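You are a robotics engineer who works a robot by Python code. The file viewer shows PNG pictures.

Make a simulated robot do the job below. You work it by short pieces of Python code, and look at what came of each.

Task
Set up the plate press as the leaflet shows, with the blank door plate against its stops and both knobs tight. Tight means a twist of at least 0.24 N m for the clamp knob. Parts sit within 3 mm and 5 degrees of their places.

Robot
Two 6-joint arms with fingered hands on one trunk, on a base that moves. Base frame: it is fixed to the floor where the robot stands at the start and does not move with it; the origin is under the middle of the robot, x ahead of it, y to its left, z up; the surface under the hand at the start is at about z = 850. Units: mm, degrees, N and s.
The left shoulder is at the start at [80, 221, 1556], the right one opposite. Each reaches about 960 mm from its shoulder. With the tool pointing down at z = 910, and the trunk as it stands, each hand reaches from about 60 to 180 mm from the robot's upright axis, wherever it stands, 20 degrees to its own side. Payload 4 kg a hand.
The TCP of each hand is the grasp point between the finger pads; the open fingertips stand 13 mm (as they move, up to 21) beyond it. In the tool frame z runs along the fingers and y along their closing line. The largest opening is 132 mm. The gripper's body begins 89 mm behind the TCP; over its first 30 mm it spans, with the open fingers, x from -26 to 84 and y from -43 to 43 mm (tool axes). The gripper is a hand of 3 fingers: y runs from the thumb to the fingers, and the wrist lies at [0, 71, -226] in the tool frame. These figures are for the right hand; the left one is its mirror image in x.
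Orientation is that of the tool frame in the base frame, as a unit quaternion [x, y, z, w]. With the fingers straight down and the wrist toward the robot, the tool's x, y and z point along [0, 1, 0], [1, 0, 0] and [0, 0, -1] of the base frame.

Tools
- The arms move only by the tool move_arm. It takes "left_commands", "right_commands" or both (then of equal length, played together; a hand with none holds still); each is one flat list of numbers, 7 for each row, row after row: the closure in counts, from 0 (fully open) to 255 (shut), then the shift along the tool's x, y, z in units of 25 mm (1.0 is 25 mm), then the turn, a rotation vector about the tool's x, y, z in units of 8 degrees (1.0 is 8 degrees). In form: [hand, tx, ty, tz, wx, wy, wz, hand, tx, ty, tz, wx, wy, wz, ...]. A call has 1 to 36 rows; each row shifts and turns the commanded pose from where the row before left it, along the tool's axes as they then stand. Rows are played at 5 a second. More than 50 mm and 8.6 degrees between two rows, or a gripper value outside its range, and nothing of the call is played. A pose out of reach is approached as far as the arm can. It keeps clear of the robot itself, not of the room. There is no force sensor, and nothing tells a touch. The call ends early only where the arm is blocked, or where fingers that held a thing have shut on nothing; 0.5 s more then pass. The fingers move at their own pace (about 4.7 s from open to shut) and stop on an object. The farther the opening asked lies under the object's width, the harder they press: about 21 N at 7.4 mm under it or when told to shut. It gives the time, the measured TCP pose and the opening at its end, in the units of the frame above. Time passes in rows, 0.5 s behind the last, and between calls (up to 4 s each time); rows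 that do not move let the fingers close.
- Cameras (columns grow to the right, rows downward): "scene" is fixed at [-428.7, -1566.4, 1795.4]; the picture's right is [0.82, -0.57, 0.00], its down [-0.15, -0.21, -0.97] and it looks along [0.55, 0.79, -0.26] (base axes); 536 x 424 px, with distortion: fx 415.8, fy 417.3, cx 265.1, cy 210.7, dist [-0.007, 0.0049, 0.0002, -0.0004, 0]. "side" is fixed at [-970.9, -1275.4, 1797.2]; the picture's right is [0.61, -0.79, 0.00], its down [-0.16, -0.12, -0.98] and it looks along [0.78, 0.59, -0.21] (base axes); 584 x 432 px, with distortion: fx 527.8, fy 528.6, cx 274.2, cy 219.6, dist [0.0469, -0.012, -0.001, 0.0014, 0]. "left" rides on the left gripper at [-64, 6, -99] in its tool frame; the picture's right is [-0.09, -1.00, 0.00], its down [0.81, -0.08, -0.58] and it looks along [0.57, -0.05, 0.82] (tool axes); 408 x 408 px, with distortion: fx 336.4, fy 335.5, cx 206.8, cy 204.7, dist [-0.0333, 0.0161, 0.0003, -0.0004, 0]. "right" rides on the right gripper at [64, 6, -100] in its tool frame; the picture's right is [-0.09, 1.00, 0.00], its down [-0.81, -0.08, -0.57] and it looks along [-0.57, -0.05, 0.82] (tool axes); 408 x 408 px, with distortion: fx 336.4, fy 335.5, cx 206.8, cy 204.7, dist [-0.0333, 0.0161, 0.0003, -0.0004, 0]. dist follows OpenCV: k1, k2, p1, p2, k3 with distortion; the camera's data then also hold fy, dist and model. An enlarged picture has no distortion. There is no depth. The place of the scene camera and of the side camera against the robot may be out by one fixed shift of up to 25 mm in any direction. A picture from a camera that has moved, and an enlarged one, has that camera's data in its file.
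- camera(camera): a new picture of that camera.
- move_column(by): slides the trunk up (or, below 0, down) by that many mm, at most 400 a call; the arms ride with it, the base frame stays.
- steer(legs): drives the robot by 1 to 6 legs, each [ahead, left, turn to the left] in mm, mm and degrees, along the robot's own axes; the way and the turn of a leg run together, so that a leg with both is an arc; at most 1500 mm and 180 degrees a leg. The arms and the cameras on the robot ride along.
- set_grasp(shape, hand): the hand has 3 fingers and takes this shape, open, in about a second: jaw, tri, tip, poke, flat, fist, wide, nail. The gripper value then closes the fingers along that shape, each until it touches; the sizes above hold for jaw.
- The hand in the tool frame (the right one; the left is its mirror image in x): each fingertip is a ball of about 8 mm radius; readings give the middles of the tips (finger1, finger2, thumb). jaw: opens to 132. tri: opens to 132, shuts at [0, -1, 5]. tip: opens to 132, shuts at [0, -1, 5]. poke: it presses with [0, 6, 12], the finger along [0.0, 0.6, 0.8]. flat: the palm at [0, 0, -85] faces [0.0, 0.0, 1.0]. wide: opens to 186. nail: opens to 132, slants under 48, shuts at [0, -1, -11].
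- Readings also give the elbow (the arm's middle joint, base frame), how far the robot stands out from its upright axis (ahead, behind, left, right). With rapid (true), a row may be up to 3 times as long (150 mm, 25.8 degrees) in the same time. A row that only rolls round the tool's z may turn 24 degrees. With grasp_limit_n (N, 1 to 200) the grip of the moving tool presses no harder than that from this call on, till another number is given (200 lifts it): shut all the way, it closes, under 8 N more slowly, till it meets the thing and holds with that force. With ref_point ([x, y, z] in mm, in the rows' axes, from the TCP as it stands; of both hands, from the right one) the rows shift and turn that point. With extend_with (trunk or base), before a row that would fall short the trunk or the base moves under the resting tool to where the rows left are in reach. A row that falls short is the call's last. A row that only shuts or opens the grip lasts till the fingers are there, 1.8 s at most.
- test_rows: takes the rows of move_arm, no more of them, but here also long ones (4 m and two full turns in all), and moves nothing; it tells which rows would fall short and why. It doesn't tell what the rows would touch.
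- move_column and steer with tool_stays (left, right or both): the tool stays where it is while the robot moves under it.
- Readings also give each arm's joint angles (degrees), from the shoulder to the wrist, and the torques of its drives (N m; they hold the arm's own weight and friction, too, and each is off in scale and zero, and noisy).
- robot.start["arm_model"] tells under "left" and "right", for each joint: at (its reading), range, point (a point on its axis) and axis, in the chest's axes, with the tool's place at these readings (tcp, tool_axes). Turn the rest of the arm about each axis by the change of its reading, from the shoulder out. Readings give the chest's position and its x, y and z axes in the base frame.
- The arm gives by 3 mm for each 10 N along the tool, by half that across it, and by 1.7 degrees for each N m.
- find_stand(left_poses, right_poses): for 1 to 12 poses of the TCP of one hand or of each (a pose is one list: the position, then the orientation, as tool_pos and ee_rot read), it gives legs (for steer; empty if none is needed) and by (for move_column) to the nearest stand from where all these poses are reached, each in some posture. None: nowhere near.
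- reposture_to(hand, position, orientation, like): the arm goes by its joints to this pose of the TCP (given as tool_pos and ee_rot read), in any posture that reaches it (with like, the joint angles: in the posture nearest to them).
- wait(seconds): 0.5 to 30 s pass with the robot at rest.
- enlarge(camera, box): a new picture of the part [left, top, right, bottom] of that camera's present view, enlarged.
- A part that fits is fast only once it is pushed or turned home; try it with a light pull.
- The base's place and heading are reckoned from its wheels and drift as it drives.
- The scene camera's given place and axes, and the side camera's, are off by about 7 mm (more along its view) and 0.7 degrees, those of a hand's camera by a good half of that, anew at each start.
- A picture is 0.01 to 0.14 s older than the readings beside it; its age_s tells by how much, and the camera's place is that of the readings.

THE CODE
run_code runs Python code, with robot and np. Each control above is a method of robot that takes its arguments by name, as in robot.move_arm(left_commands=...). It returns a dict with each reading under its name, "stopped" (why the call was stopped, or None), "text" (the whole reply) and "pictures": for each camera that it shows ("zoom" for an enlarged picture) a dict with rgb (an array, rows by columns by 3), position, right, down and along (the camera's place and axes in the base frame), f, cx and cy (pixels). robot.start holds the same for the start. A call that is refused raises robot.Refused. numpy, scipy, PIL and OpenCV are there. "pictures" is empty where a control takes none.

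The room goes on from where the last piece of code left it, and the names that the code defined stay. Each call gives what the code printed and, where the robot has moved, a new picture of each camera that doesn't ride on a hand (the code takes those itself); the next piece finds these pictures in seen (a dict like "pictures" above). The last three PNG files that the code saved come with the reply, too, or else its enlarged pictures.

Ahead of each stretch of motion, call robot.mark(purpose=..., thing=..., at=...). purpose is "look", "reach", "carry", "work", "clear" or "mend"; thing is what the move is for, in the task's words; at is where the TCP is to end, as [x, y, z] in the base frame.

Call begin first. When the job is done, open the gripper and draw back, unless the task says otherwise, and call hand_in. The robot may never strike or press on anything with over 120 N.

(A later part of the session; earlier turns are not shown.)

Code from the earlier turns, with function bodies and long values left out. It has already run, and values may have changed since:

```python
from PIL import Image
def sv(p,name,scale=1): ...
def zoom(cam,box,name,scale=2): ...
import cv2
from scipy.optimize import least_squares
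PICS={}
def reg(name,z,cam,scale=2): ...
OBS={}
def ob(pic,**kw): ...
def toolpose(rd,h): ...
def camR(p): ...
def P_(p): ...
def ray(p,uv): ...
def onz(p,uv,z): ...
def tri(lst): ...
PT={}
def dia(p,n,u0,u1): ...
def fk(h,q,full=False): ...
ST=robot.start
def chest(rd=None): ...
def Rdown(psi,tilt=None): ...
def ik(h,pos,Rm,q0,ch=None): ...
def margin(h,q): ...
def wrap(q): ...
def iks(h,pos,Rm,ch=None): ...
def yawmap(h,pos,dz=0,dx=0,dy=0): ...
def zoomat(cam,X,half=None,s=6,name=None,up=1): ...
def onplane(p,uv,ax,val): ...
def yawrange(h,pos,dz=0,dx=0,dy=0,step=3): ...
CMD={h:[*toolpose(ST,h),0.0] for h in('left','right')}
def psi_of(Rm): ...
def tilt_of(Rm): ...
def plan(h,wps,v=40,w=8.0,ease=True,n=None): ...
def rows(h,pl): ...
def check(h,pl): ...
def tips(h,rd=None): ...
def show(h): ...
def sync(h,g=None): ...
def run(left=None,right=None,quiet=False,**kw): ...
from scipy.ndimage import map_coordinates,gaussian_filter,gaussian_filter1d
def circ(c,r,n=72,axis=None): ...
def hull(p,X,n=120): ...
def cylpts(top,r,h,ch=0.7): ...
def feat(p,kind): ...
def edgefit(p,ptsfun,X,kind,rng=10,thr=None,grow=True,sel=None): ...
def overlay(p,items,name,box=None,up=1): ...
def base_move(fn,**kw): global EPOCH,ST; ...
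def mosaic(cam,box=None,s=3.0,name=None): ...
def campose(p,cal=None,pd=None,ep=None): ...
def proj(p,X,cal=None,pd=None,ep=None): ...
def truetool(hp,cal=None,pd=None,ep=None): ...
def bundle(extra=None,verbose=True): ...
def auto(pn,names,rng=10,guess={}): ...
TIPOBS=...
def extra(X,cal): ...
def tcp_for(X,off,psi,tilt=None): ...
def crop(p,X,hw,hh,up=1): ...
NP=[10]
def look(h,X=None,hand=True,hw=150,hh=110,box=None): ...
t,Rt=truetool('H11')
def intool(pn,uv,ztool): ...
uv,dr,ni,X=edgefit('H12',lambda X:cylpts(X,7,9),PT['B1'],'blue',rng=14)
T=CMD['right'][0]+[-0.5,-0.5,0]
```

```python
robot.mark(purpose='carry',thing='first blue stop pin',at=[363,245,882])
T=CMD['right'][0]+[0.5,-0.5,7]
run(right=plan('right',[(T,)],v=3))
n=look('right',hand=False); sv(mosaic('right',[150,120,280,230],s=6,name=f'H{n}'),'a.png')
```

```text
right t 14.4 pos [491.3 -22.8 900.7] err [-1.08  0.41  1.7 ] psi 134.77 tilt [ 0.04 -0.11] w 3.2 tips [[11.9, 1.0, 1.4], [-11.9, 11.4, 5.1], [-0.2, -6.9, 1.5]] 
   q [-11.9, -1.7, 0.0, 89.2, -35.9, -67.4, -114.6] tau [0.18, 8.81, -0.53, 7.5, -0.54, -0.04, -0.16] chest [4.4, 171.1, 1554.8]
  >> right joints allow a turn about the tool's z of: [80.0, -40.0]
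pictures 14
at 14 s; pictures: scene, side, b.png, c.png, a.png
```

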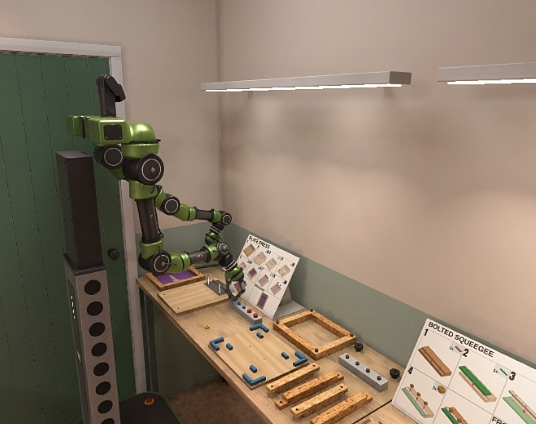

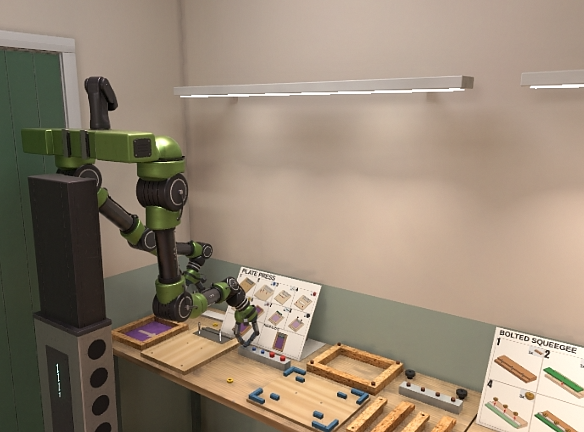

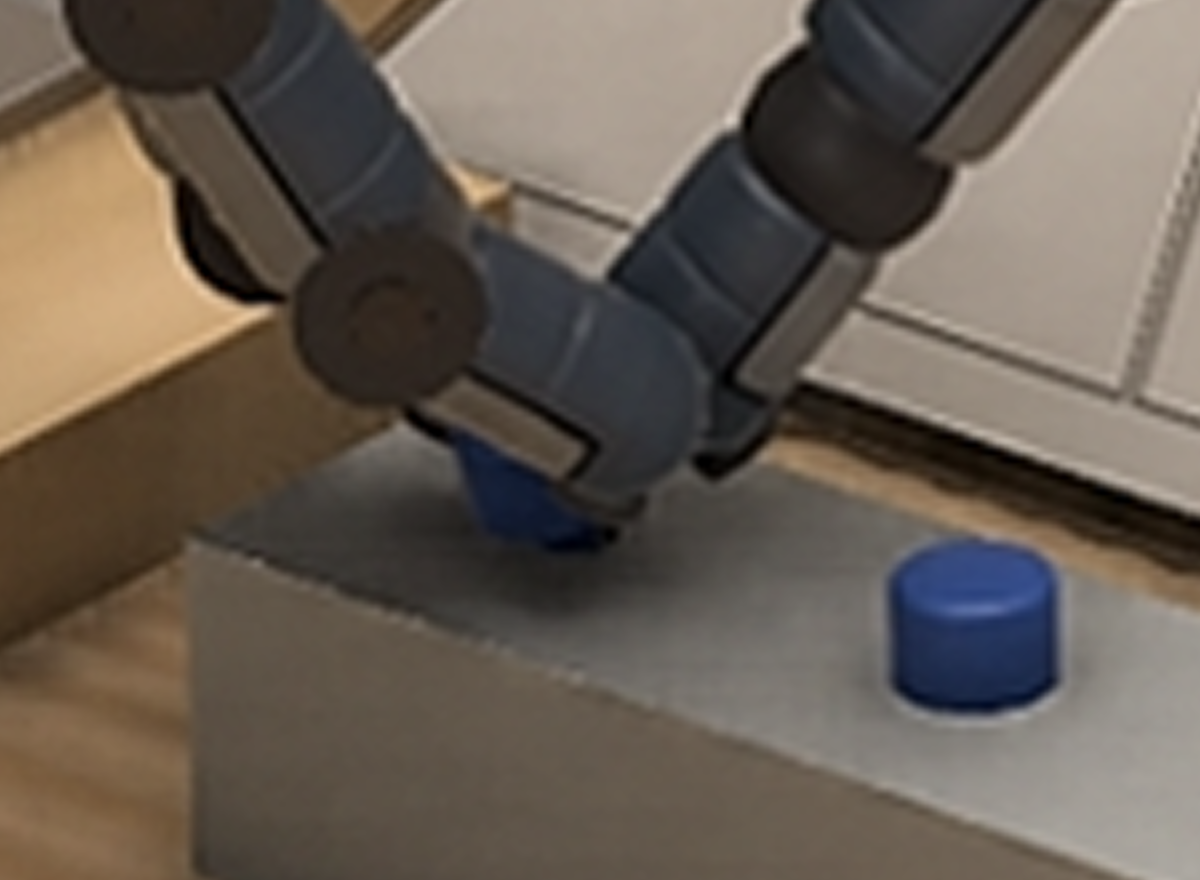

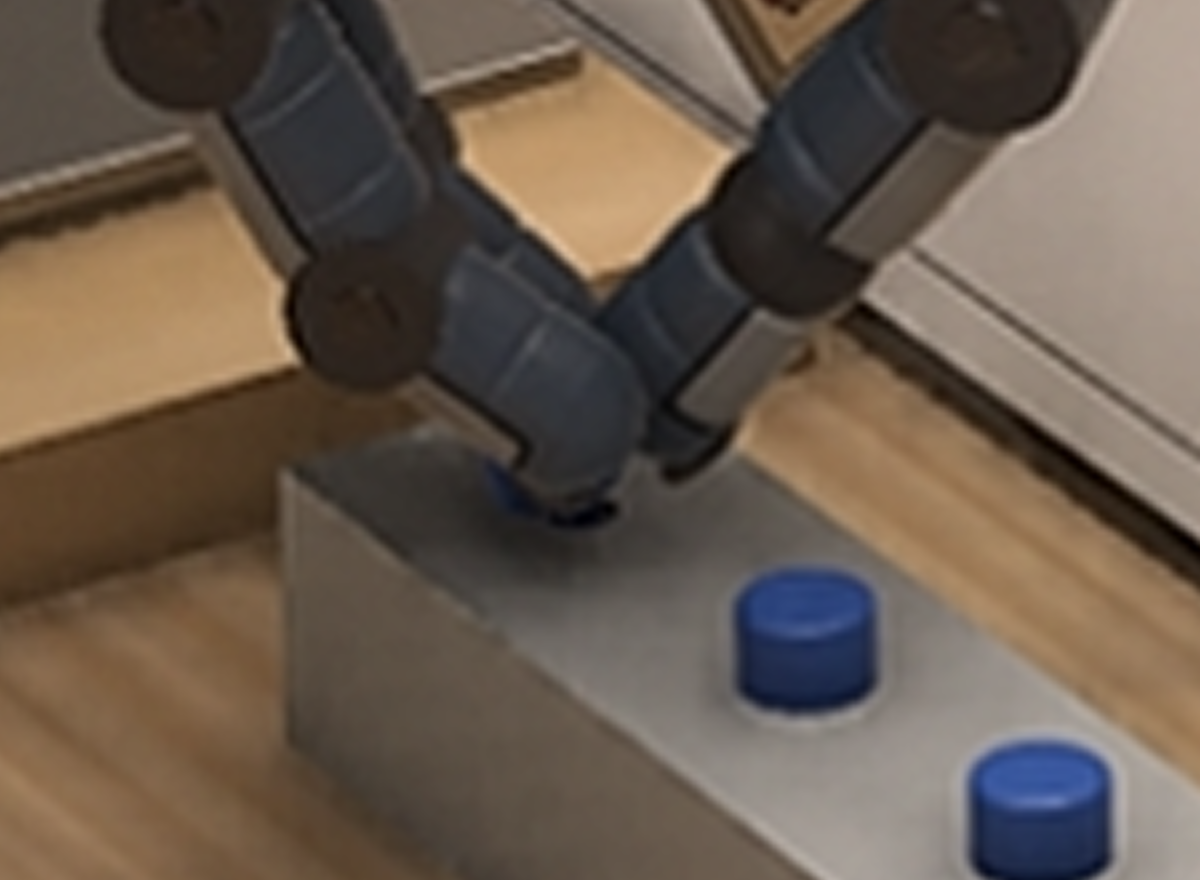

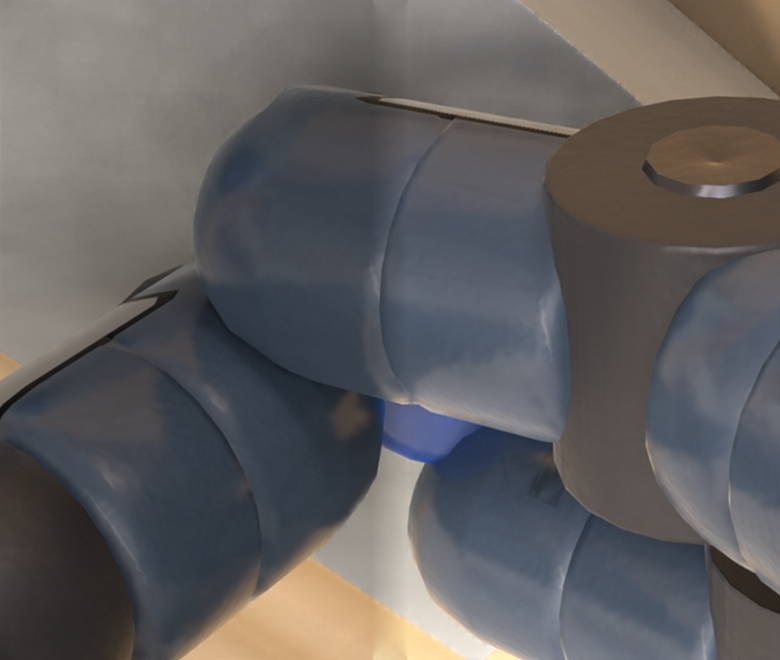

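```python
robot.mark(purpose='mend',thing='first blue stop pin',at=[492,-22,925])
T=CMD['right'][0].copy()
run(right=plan('right',[(T,135,215)],n=1)*2+[(T+[0,0,d],CMD['right'][1],215,135) for d in(6,16,26)])
n=look('right',X=PT['B1'],box=[130,90,290,250])
```

```text
right t 16.8 pos [491.6 -24.3 925.4] err [-0.78 -1.09  0.4 ] psi 134.77 tilt [ 0.04 -0.11] w 21.1 tips [[12.0, 18.6, 4.1], [-12.4, 17.8, 6.8], [0.3, -20.2, 4.7]] 
   q [-11.8, -2.3, 0.0, 94.2, -34.9, -71.0, -117.4] tau [-0.22, 9.5, -0.54, 7.5, -0.48, -0.02, -0.12] chest [4.3, 171.1, 1554.8]
  >> right joints allow a turn about the tool's z of: [70.0, -40.0]
pictures 15
at 17 s; pictures: scene, side, a.png, b.png, c.png
```

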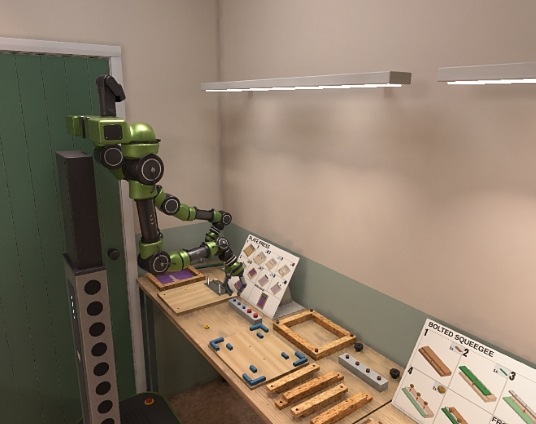

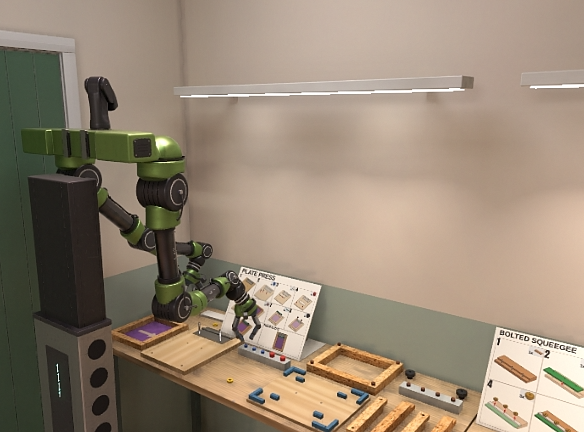

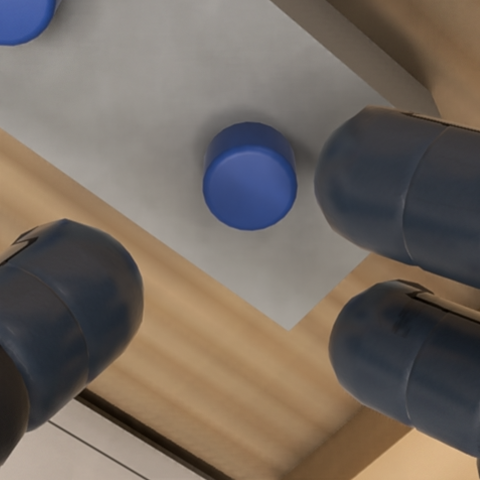

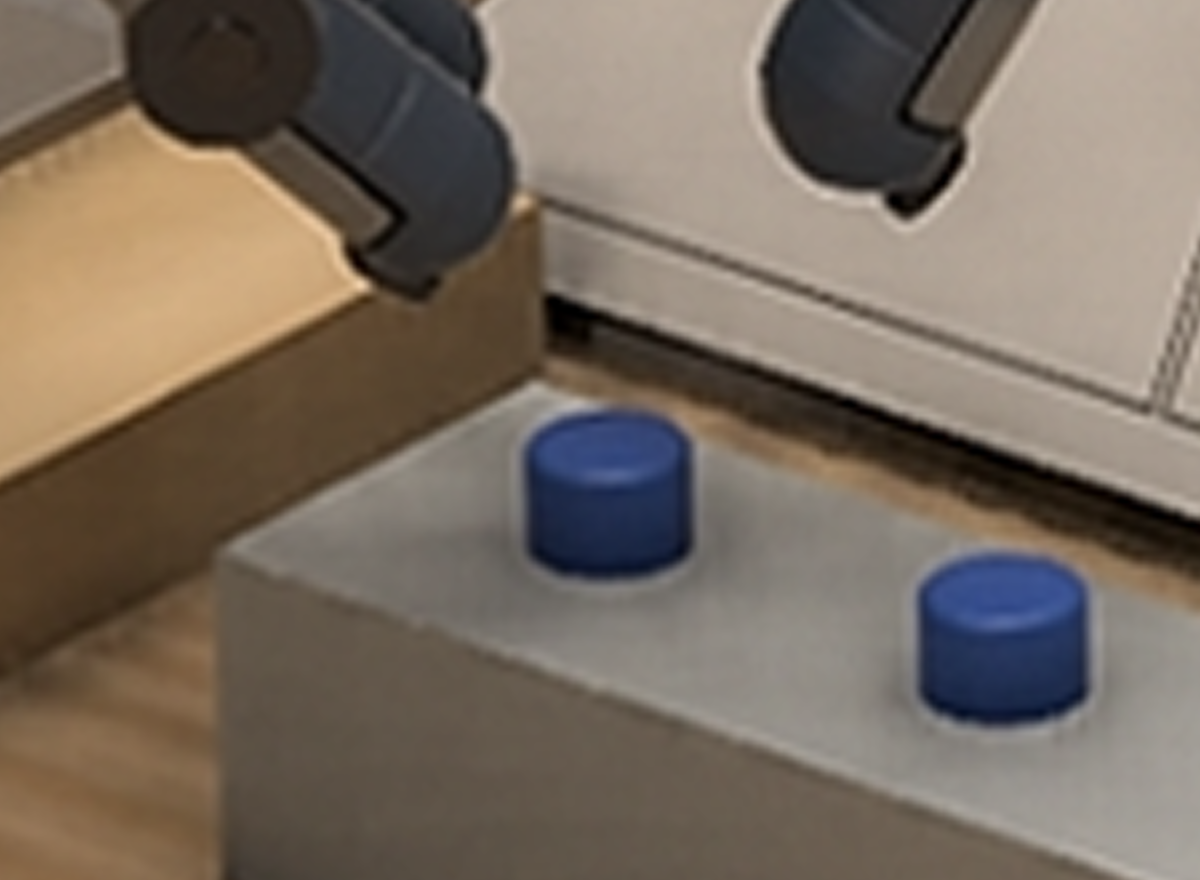

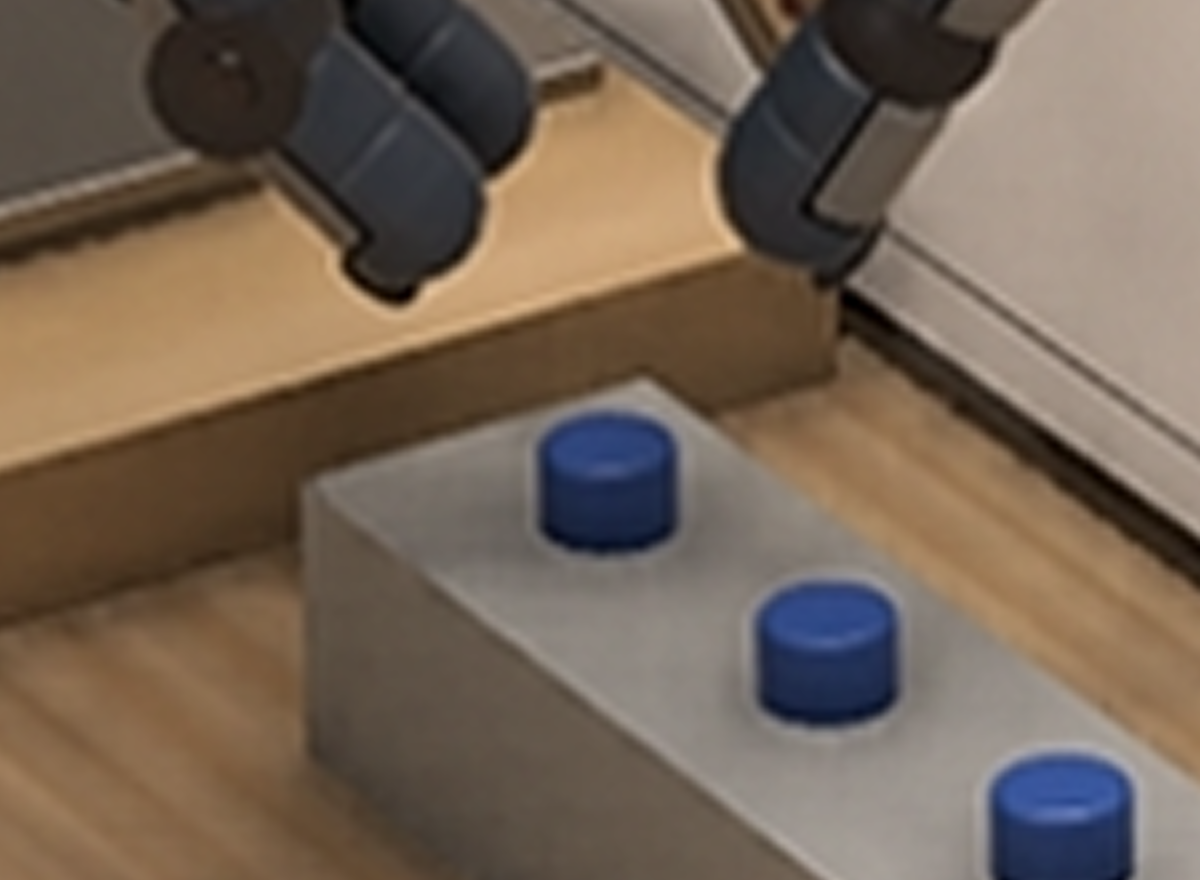

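```python
def shape(h,s):
    global ST
    ST=robot.set_grasp(shape=s,hand=h); CMD[h][2]=0; print([l for l in ST['text'].split('\n') if not l.startswith('left' if h=='right' else 'right')])
shape('right','nail')
run(right=plan('right',[(None,None,209)],n=1)*3)
n=look('right',hw=200,hh=150)
```

```text
['time: 17.7', 'right_tool_pos: [491.8, -24.2, 925.6]', 'right_ee_rot: [-0.381, 0.925, 0.0, 0.001]', 'right_gripper_width: 130.7', 'right_shape: nail', 'right_fingertips: [[12.3, 71.7, 5.7], [-11.5, 72.5, 6.0], [0.0, -71.7, 5.0]]', 'right_joint angles: [-11.9, -2.3, 0.0, 94.2, -34.9, -71.0, -117.4]', 'right_joint torques: [-0.04, 9.34, -0.55, 7.28, -0.55, 0.05, -0.08]', 'right_elbow: [103.1, -44.4, 1180.5]', 'trunk travel left (down, up): [-808.0, 32.0]', 'robot x, y, heading: [2.6, 170.5, -0.1]', 'stands out: [727.0, 290.0, 293.0, 306.0]', 'chest position: [4.4, 171.1, 1554.8]', 'chest axes: [[1.0, 0.0016, -0.0027], [-0.0016, 1.0, -0.0001], [0.0027, 0.0001, 1.0]]']
right t 20.2 pos [491.8 -24.2 925.6] err [-0.58 -0.99  0.6 ] psi 134.77 tilt [ 0.04 -0.11] w 24.1 tips [[11.9, 20.8, -10.6], [-11.9, 20.0, -11.9], [0.1, -19.2, -13.0]] 
   q [-11.9, -2.3, 0.0, 94.2, -34.9, -71.0, -117.4] tau [-0.04, 9.24, -0.6, 7.34, -0.57, 0.05, -0.08] chest [4.4, 171.1, 1554.8]
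  >> right joints allow a turn about the tool's z of: [70.0, -40.0]
pictures 16
at 20 s; pictures: scene, side, a.png, b.png, c.png
```

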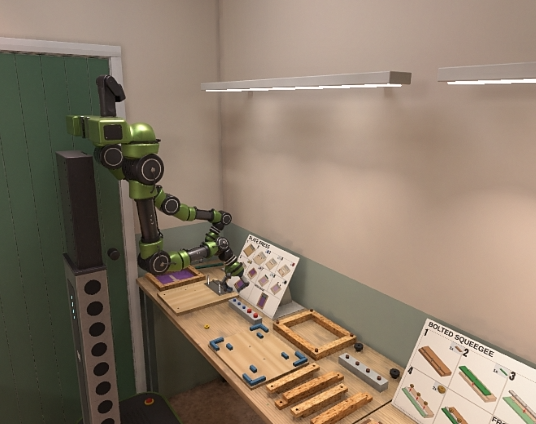

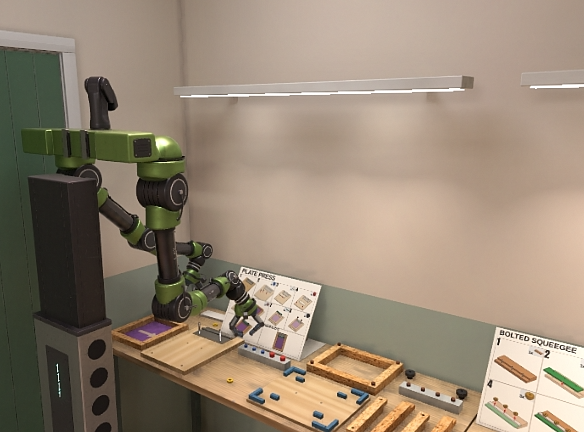

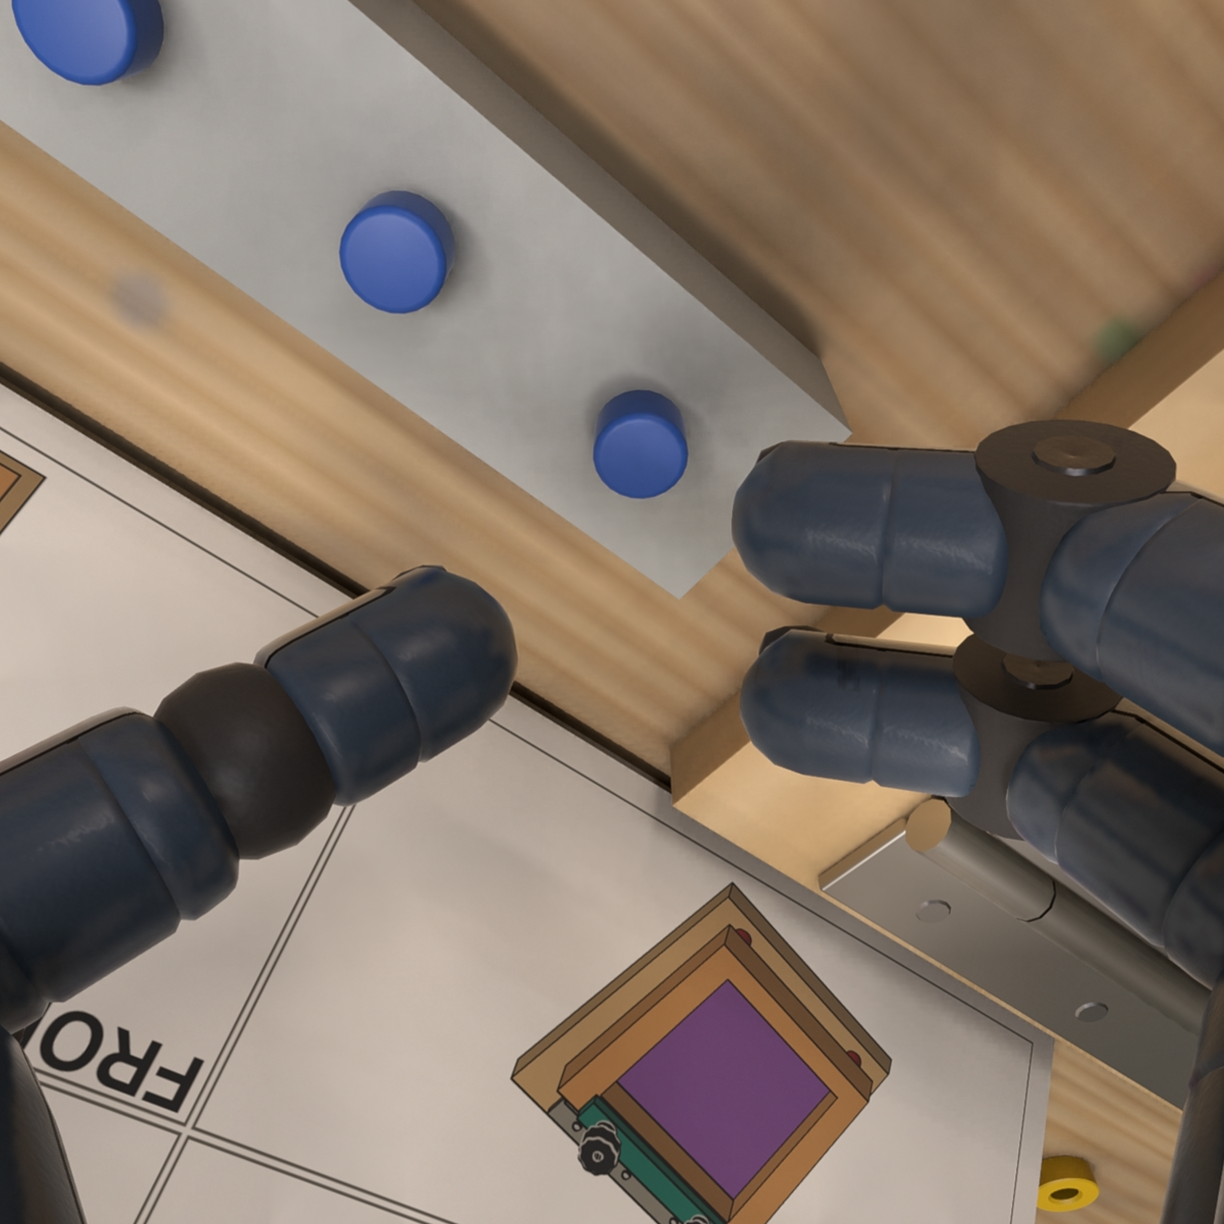

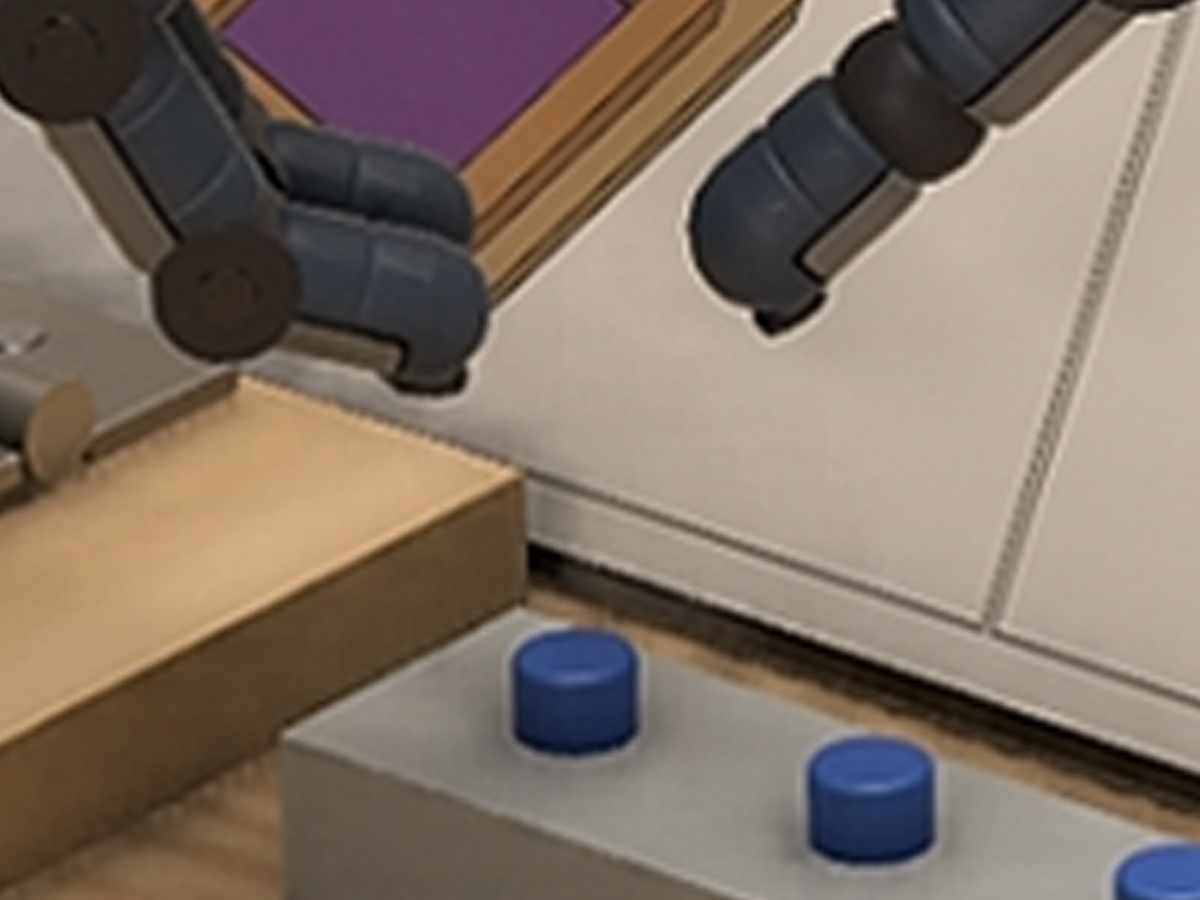

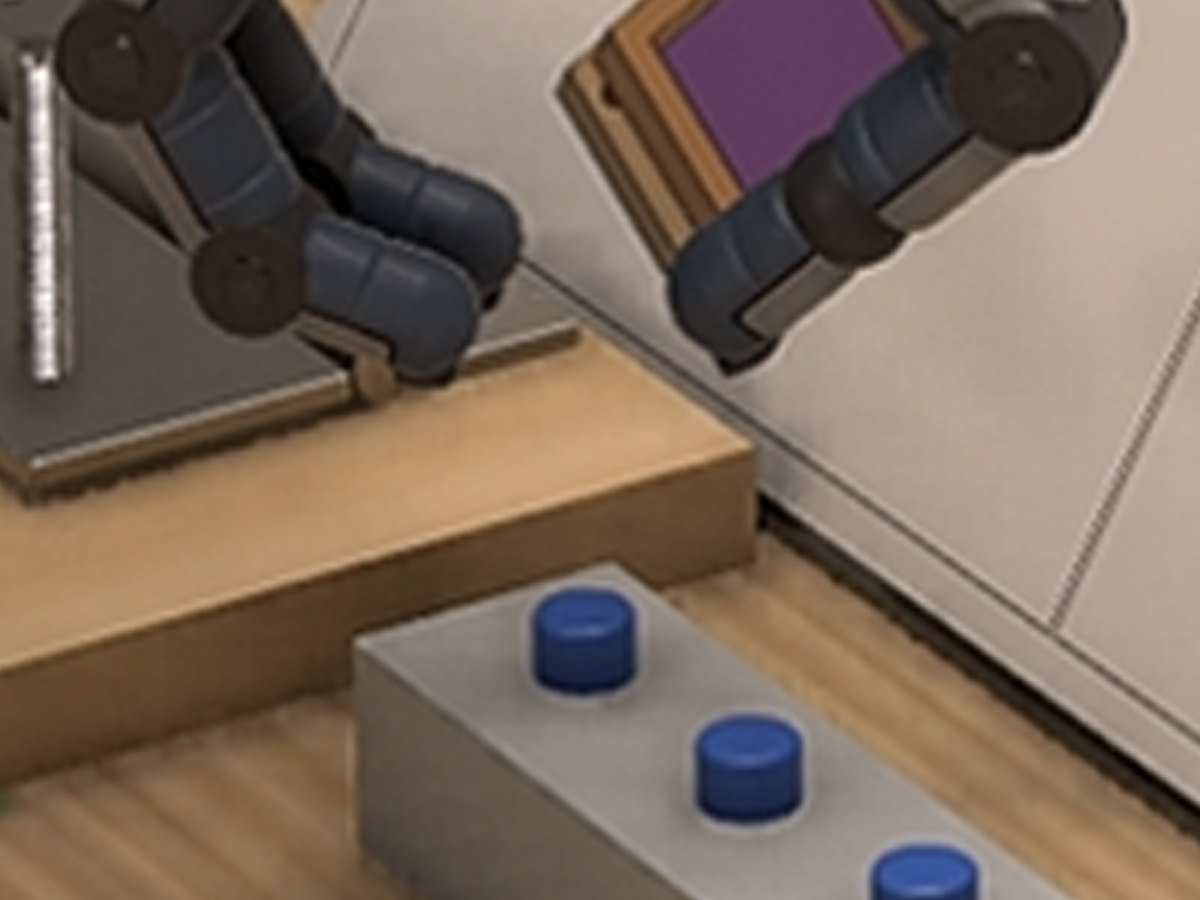

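```python
auto('H16',['B2','B3'])
ob('H16',hd2=(679,598),hd1=(851,432),bFR=(672,805),sc3=(934,911),sc2=(1092,1013),hd1b=(822,355))
auto('H16',['w1'])
s=bundle(extra)
def spherefit(views,X,r,dirw,span=70):
    X=np.array(X,float)
    for rg in (2.0,1.2,0.8):
        E=[]
        for pn,sp in views:
            p=PICS[pn]; o,Rm=campose(p); sc=p['f']/((X-o)@Rm[:,2])
            C=circ(X,r,120,axis=X-o); V=proj(p,C); c=proj(p,X); N=V-c; N/=np.linalg.norm(N,axis=1)[:,None]
            d=proj(p,X+dirw)-c; d/=np.linalg.norm(d); ang=np.degrees(np.arctan2(N[:,1]*d[0]-N[:,0]*d[1],N@d))*np.sign(d[0])
            k=(ang>sp[0])&(ang<sp[1]); V,N=V[k],N[k]
            t=np.linspace(-rg*sc,rg*sc,61); S=V[:,None]+t[None,:,None]*N[:,None]
            I=np.stack([map_coordinates(gaussian_filter(p['rgb'][...,c].astype(float),0.7),[S[...,1],S[...,0]],order=1) for c in range(3)],-1)
            G=np.linalg.norm(np.gradient(I,axis=1),axis=2); kk=G.argmax(1)
            for v,n_,k_ in zip(V,N,kk): E.append(ray(p,v+t[k_]*n_)+(0.1 if p['cam'] in('left','right') else 0.15,))
        s=least_squares(lambda x:[(np.linalg.norm(np.cross(x[:3]-o,d))-x[3])/sg for o,d,sg in E],np.r_[X,r],loss='cauchy'); X,r=s.x[:3],s.x[3]
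    return X,r,np.median(np.abs(s.fun))
t,Rt=truetool('H16'); tp=np.array(ST['right_fingertips'])@Rt.T+t; it=[]
for i,sg,vw in((0,-1,[('H16',(-45,80)),('D16',(-50,30)),('C16',(-10,40))]),(1,-1,[('H16',(-45,80)),('D16',(-70,5)),('C16',(-60,35))]),(2,1,[('H16',(-65,55)),('D16',(-35,60)),('C16',(-35,55))])):
    X,r,m=spherefit(vw,tp[i],7.6 if i<2 else 8.4,sg*Rt[:,1]); print(i,(X-t)@Rt,r,m,ST['right_fingertips'][i]); it.append((X,r))
uv,dr,ni,X=edgefit('H16',lambda X:cylpts(X,7,9),PT['B1'],'blue'); B1n=onz('H16',uv,PT['B2'][2]); print('pin',B1n,(B1n-t)@Rt,t)
for pn,nm,hw,up in(('H16','a.png',300,2),('D16','b.png',150,4),('C16','c.png',150,4)):
    o,_=campose(PICS[pn]); u=proj(pn,tp.mean(0)); overlay(pn,[circ(X,r,axis=X-o) for X,r in it],nm,box=[u[0]-hw*1.1,u[1]-hw*.7,u[0]+hw*1.1,u[1]+hw*.7],up=up)
```

```text
H16 B2 pred [394.38 263.63] fit [391.39 262.35] -1.59 102
H16 B3 pred [71.65 17.94] fit [71.14 18.18] -1.74 48
H16 w1 pred [1067.36 1198.27] fit [1065.06 1196.54] -0.6 87
cost 48.73787139821648 n 182 shift [ -7.53 -13.96   2.91] EP {0: array([-0.62,  1.92, -0.05]), 1: array([0., 0., 0.])}
scene [ -2.22  -0.02 -18.34   0.3    0.29  -0.47]
side [ 10.67   1.32 -13.73  -0.02  -0.23   0.07]
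left [-1.14 -0.04 -0.93 -0.16  0.31 -0.01]
right [ 1.17 -1.23  3.04  0.18 -0.32 -0.01]
H11 [-0.14  0.71  0.2   0.05 -0.08 -0.01]
H16 [ 0.25  0.08 -0.15 -0.03  0.02 -0.02]
L0 [-0.23  0.05  0.07 -0.04 -0.02  0.01]
L1 [ 0.18 -0.05 -0.1   0.02  0.06 -0.01]
R0 [ 0.05  0.32 -0.16 -0.18  0.04 -0.  ]
R1 [ 0.22 -0.24  0.07  0.1   0.08 -0.05]
R2 [-0.11 -0.69  0.2   0.02 -0.06  0.09]
  res z7 sc1 [-2.18 -1.7 ]
0 [ 13.93  19.99 -11.81] 7.685718793832255 0.8984501309460002 [11.9, 20.8, -10.6]
1 [ -9.11  20.09 -11.42] 7.627230952757846 0.8679916614323702 [-11.9, 20.0, -11.9]
2 [  2.86 -18.92 -13.93] 8.654304493633552 0.8619503376324527 [0.1, -19.2, -13.0]
pin [490.98 -20.98 889.42] [-1.55  2.6  36.38] [491.63 -23.96 925.8 ]
at 20 s; pictures: a.png, b.png, c.png
```

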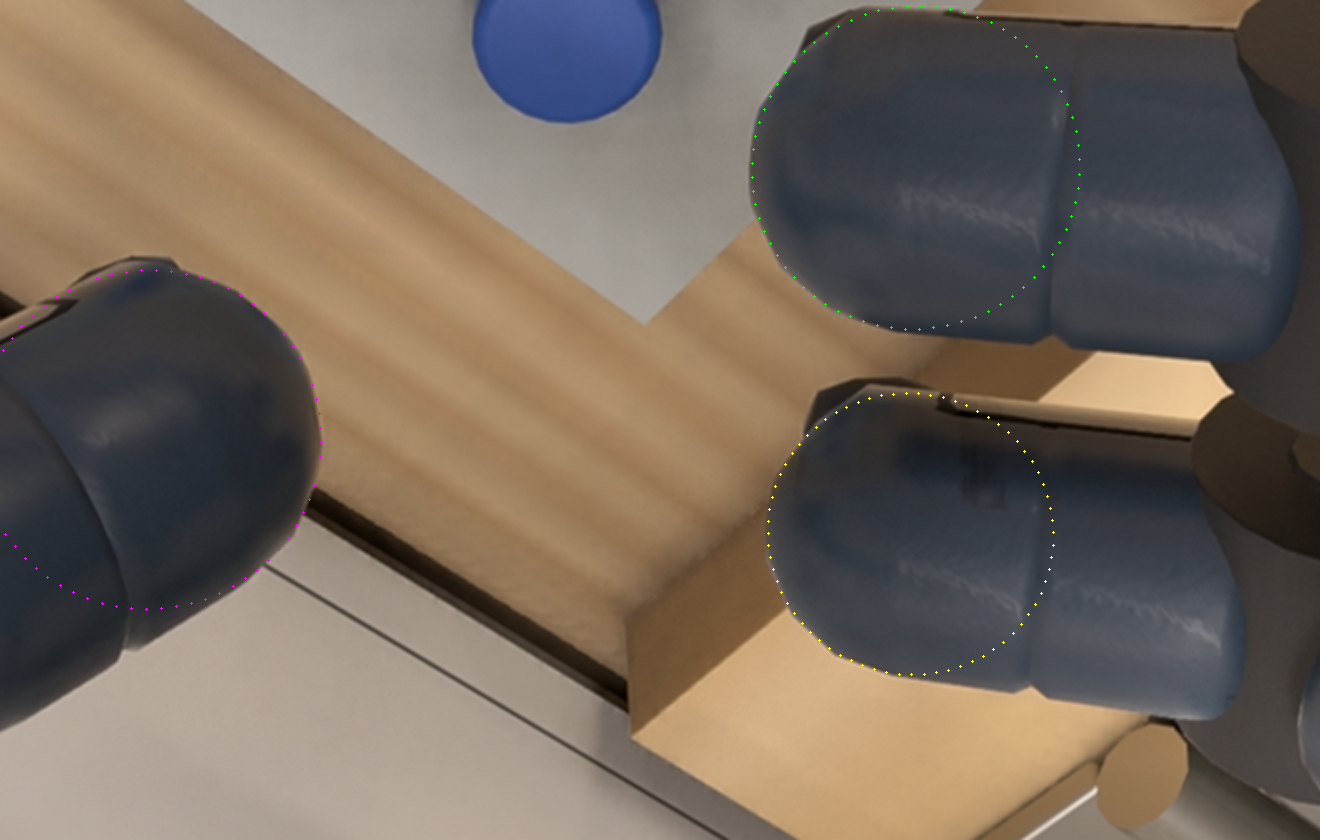

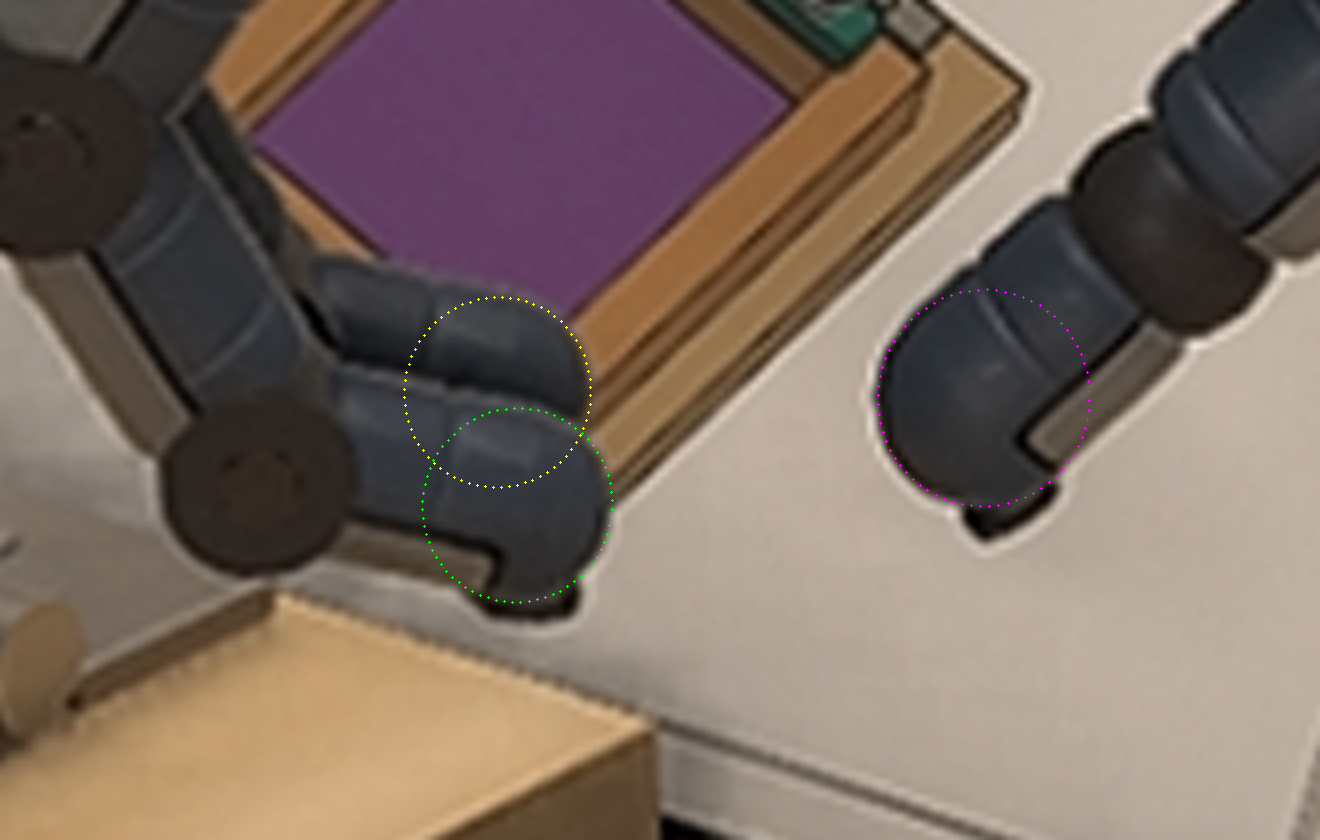

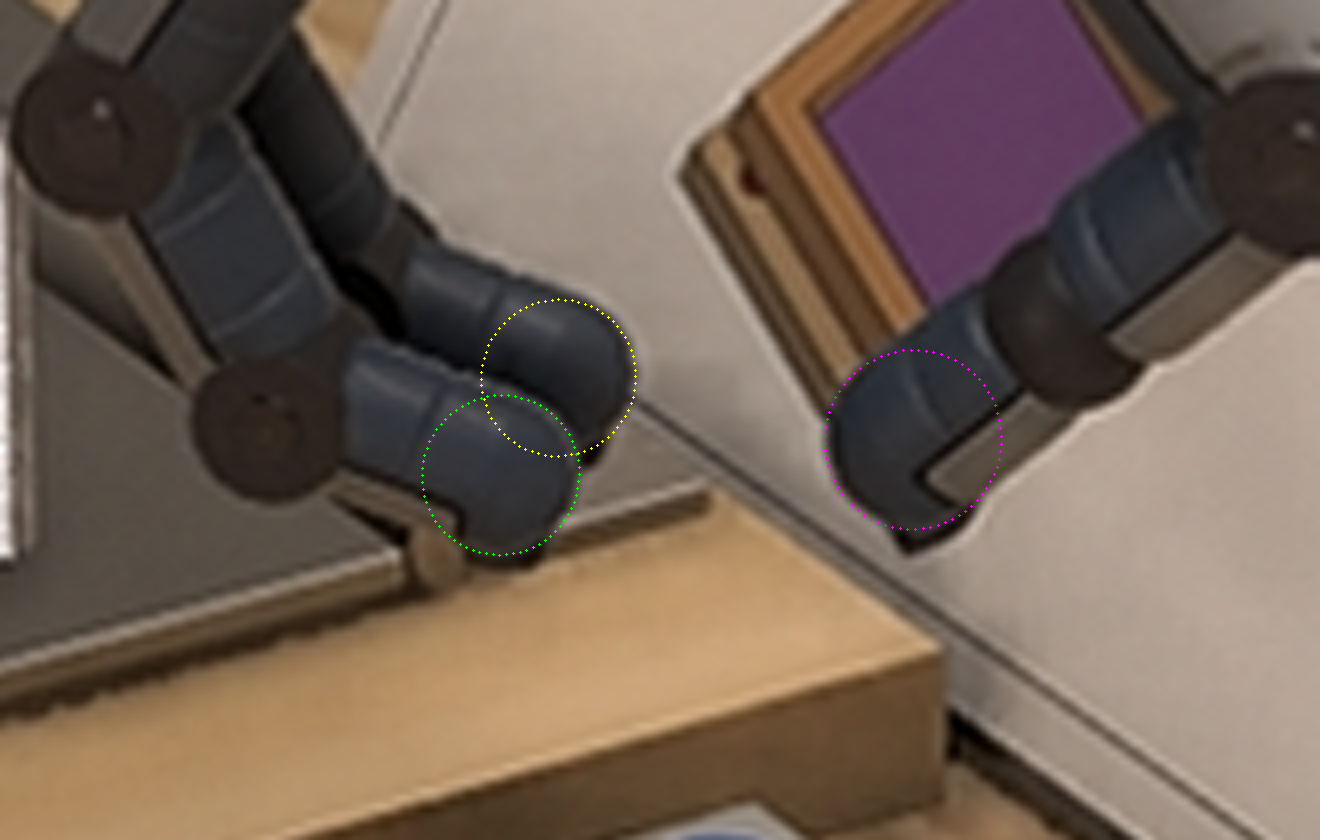

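```python
TIPOBS[:]=[(pn,'right',i,proj(pn,X),sg,'H16') for i,(X,r) in enumerate(it) for pn,sg in(('H16',1.5),('D16',0.8),('C16',0.8))]
PICS['H16']['st']['right_fingertips']=[[11.7,20.3,-11.3],[-11.7,20.3,-11.2],[0,-19.0,-13.3]]
s=bundle(extra)
t,Rt=truetool('H16'); tp=np.array(ST['right_fingertips'])@Rt.T+t
for i,sg,vw in((0,-1,[('H16',(-45,80)),('D16',(-50,30)),('C16',(-10,40))]),(1,-1,[('H16',(-45,80)),('D16',(-70,5)),('C16',(-60,35))]),(2,1,[('H16',(-65,55)),('D16',(-35,60)),('C16',(-35,55))])):
    X,r,m=spherefit(vw,tp[i],7.6 if i<2 else 8.4,sg*Rt[:,1]); print(i,(X-t)@Rt,r,m)
uv,dr,ni,X=edgefit('H16',lambda X:cylpts(X,7,9),PT['B1'],'blue'); B1n=onz('H16',uv,PT['B2'][2]); print('pin',B1n,(B1n-t)@Rt,t)
for k in ['B1','B2','B3','R1','R2','hd1','hd2','hd3','hB1','hB2','hB3']: print(k,PT[k])
ims=[]
for pn in('H12','H13'):
    p=PICS[pn]; t,Rt=truetool(pn); tp=np.array(p['st']['right_fingertips'])@Rt.T+t; o,_=campose(p)
    print(pn,(PT['B1']-t)@Rt)
    ims.append(overlay(pn,[circ(X,7.65 if i<2 else 8.65,axis=X-o) for i,X in enumerate(tp)]+[cylpts(PT['B1'],7,9),PT['hd2']],None,up=2,box=[60,40,440,400]))
Image.fromarray(np.hstack(ims)).save('a.png')
```

```text
cost 50.57297329406936 n 190 shift [ -8.59 -16.96   6.62] EP {0: array([-0.52,  1.34, -0.02]), 1: array([0., 0., 0.])}
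scene [  0.35  -2.15 -21.56   0.27   0.25  -0.39]
side [ 11.16  -2.87 -18.57  -0.09  -0.23   0.11]
left [-2.92  1.67  0.25 -0.21  0.33  0.04]
right [ 1.41  0.68  3.93  0.26 -0.25  0.02]
H11 [-0.17  0.57  0.3   0.06 -0.09 -0.01]
H16 [ 0.24  0.1  -0.22 -0.01  0.   -0.03]
L0 [-0.26  0.04  0.07 -0.03 -0.02  0.01]
L1 [ 0.16  0.02 -0.06  0.01  0.05 -0.01]
R0 [ 0.07  0.13 -0.21 -0.09  0.06  0.02]
R1 [ 0.13 -0.38 -0.05  0.1   0.07 -0.04]
R2 [-0.13 -0.65  0.11  0.02 -0.07  0.09]
  res z7 sc1 [-2.05 -1.77]
0 [ 11.57  20.3  -11.43] 7.775901465619358 0.7766755538047428
1 [-11.48  20.36 -11.24] 7.6753581466861585 0.7206763473573563
2 [  0.38 -18.92 -13.49] 8.699976739381116 1.0214183489767237
pin [492.38 -19.33 889.04] [-3.79  2.83 36.8 ] [491.62 -24.03 925.84]
B1 [491.6  -19.2  889.07]
B2 [491.43 -62.16 889.04]
B3 [ 491.26 -105.2   889.02]
R1 [ 490.8  -151.59  894.04]
R2 [ 490.58 -201.64  894.  ]
hd1 [472.1    6.03 879.22]
hd2 [511.59   5.49 879.97]
hd3 [ 470.86 -224.41  879.52]
hB1 [362.48 249.33 867.75]
hB2 [396.82 212.   867.78]
hB3 [396.43 131.79 867.77]
H12 [-1.89  4.32  5.33]
H13 [-2.08  5.39  5.43]
at 20 s; pictures: a.png
```

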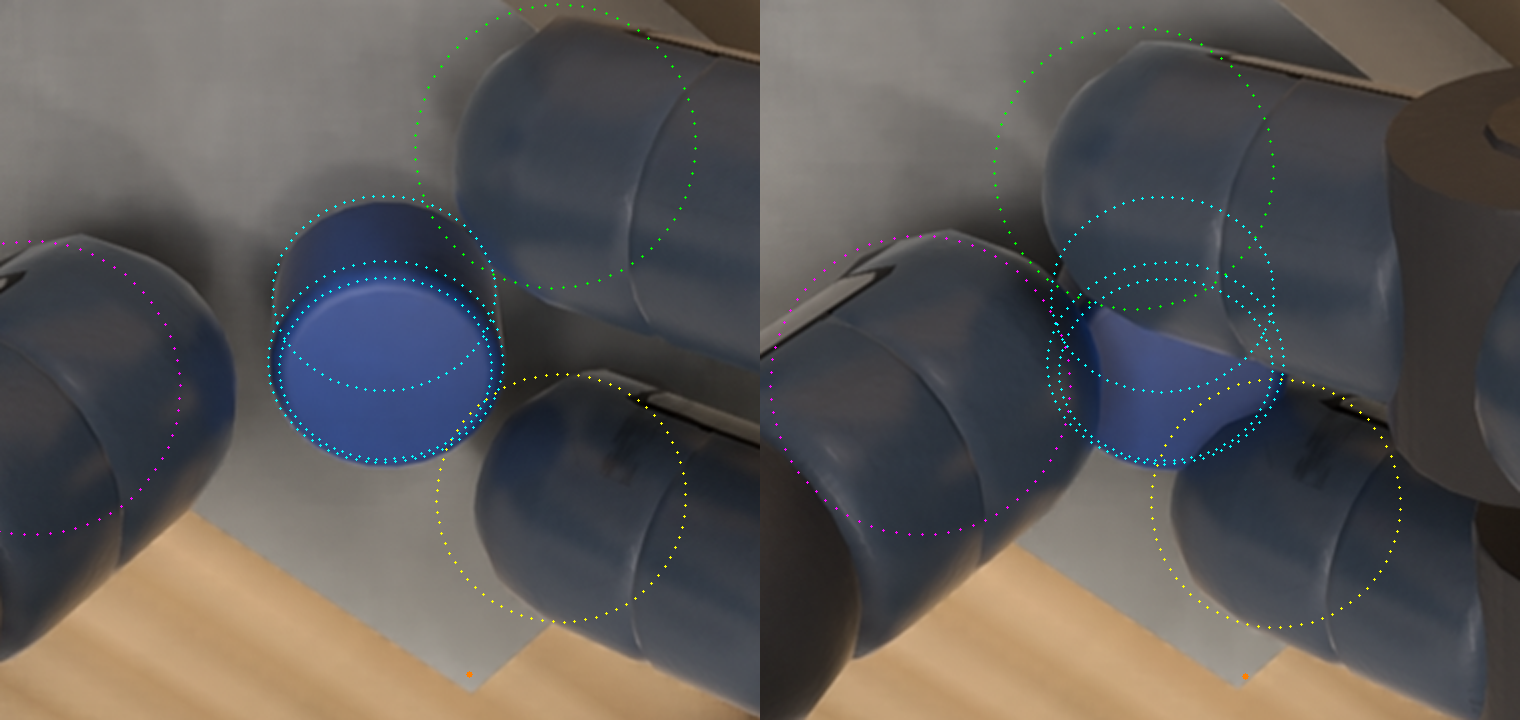

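```python
PT['B1']=B1n.copy(); PIN={'B1':B1n.copy(),'B2':PT['B2'].copy(),'B3':PT['B3'].copy()}
def locate(h,X,r,hh,kind,rng=14,box=None):
    """part on the bench, in the tool frame, from a hand picture"""
    NP[0]+=1; pn=f'H{NP[0]}'; p=zoomat(h,X,s=3,name=pn)
    uv,dr,ni,Y=edgefit(pn,lambda X:cylpts(X,r,hh),X,kind,rng=rng); Y=onz(pn,uv,X[2]); t,Rt=truetool(pn); q=(Y-t)@Rt
    print(pn,'in tool',q,'base',Y,'dr %.2f inl %d'%(dr,ni)); overlay(pn,[cylpts(Y,r,hh)],'a.png',up=2); return q
T=tcp_for(PIN['B1'],[0,4,0],135); T[2]=881
robot.mark(purpose='reach',thing='first blue stop pin',at=[float(T[0]),float(T[1]),876])
run(right=plan('right',[(T+[0,0,20],135,216),(T,135,220)],v=14))
q=locate('right',PIN['B1'],7,9,'blue')
look('right',X=PIN['B1'],hand=False)
```

```text
right t 21.7 pos [496.9 -23.6 881.4] err [ 1.69 -1.44  0.4 ] psi 134.77 tilt [0. 0.] w 18.0 tips [[12.1, 18.5, -10.4], [-12.2, 17.4, -9.5], [-0.1, -17.5, -12.1]] 
   q [-11.8, -0.7, 0.0, 85.1, -36.7, -65.0, -112.7] tau [0.43, 9.29, -0.54, 6.91, -0.65, 0.1, -0.05] chest [4.6, 171.1, 1554.8]
  >> right joints allow a turn about the tool's z of: [100.0, -40.0]
H17 in tool [-1.36  6.54 -7.64] base [493.26 -18.   889.04] dr -0.97 inl 81
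pictures 18
at 22 s; pictures: scene, side, a.png, b.png, c.png
```

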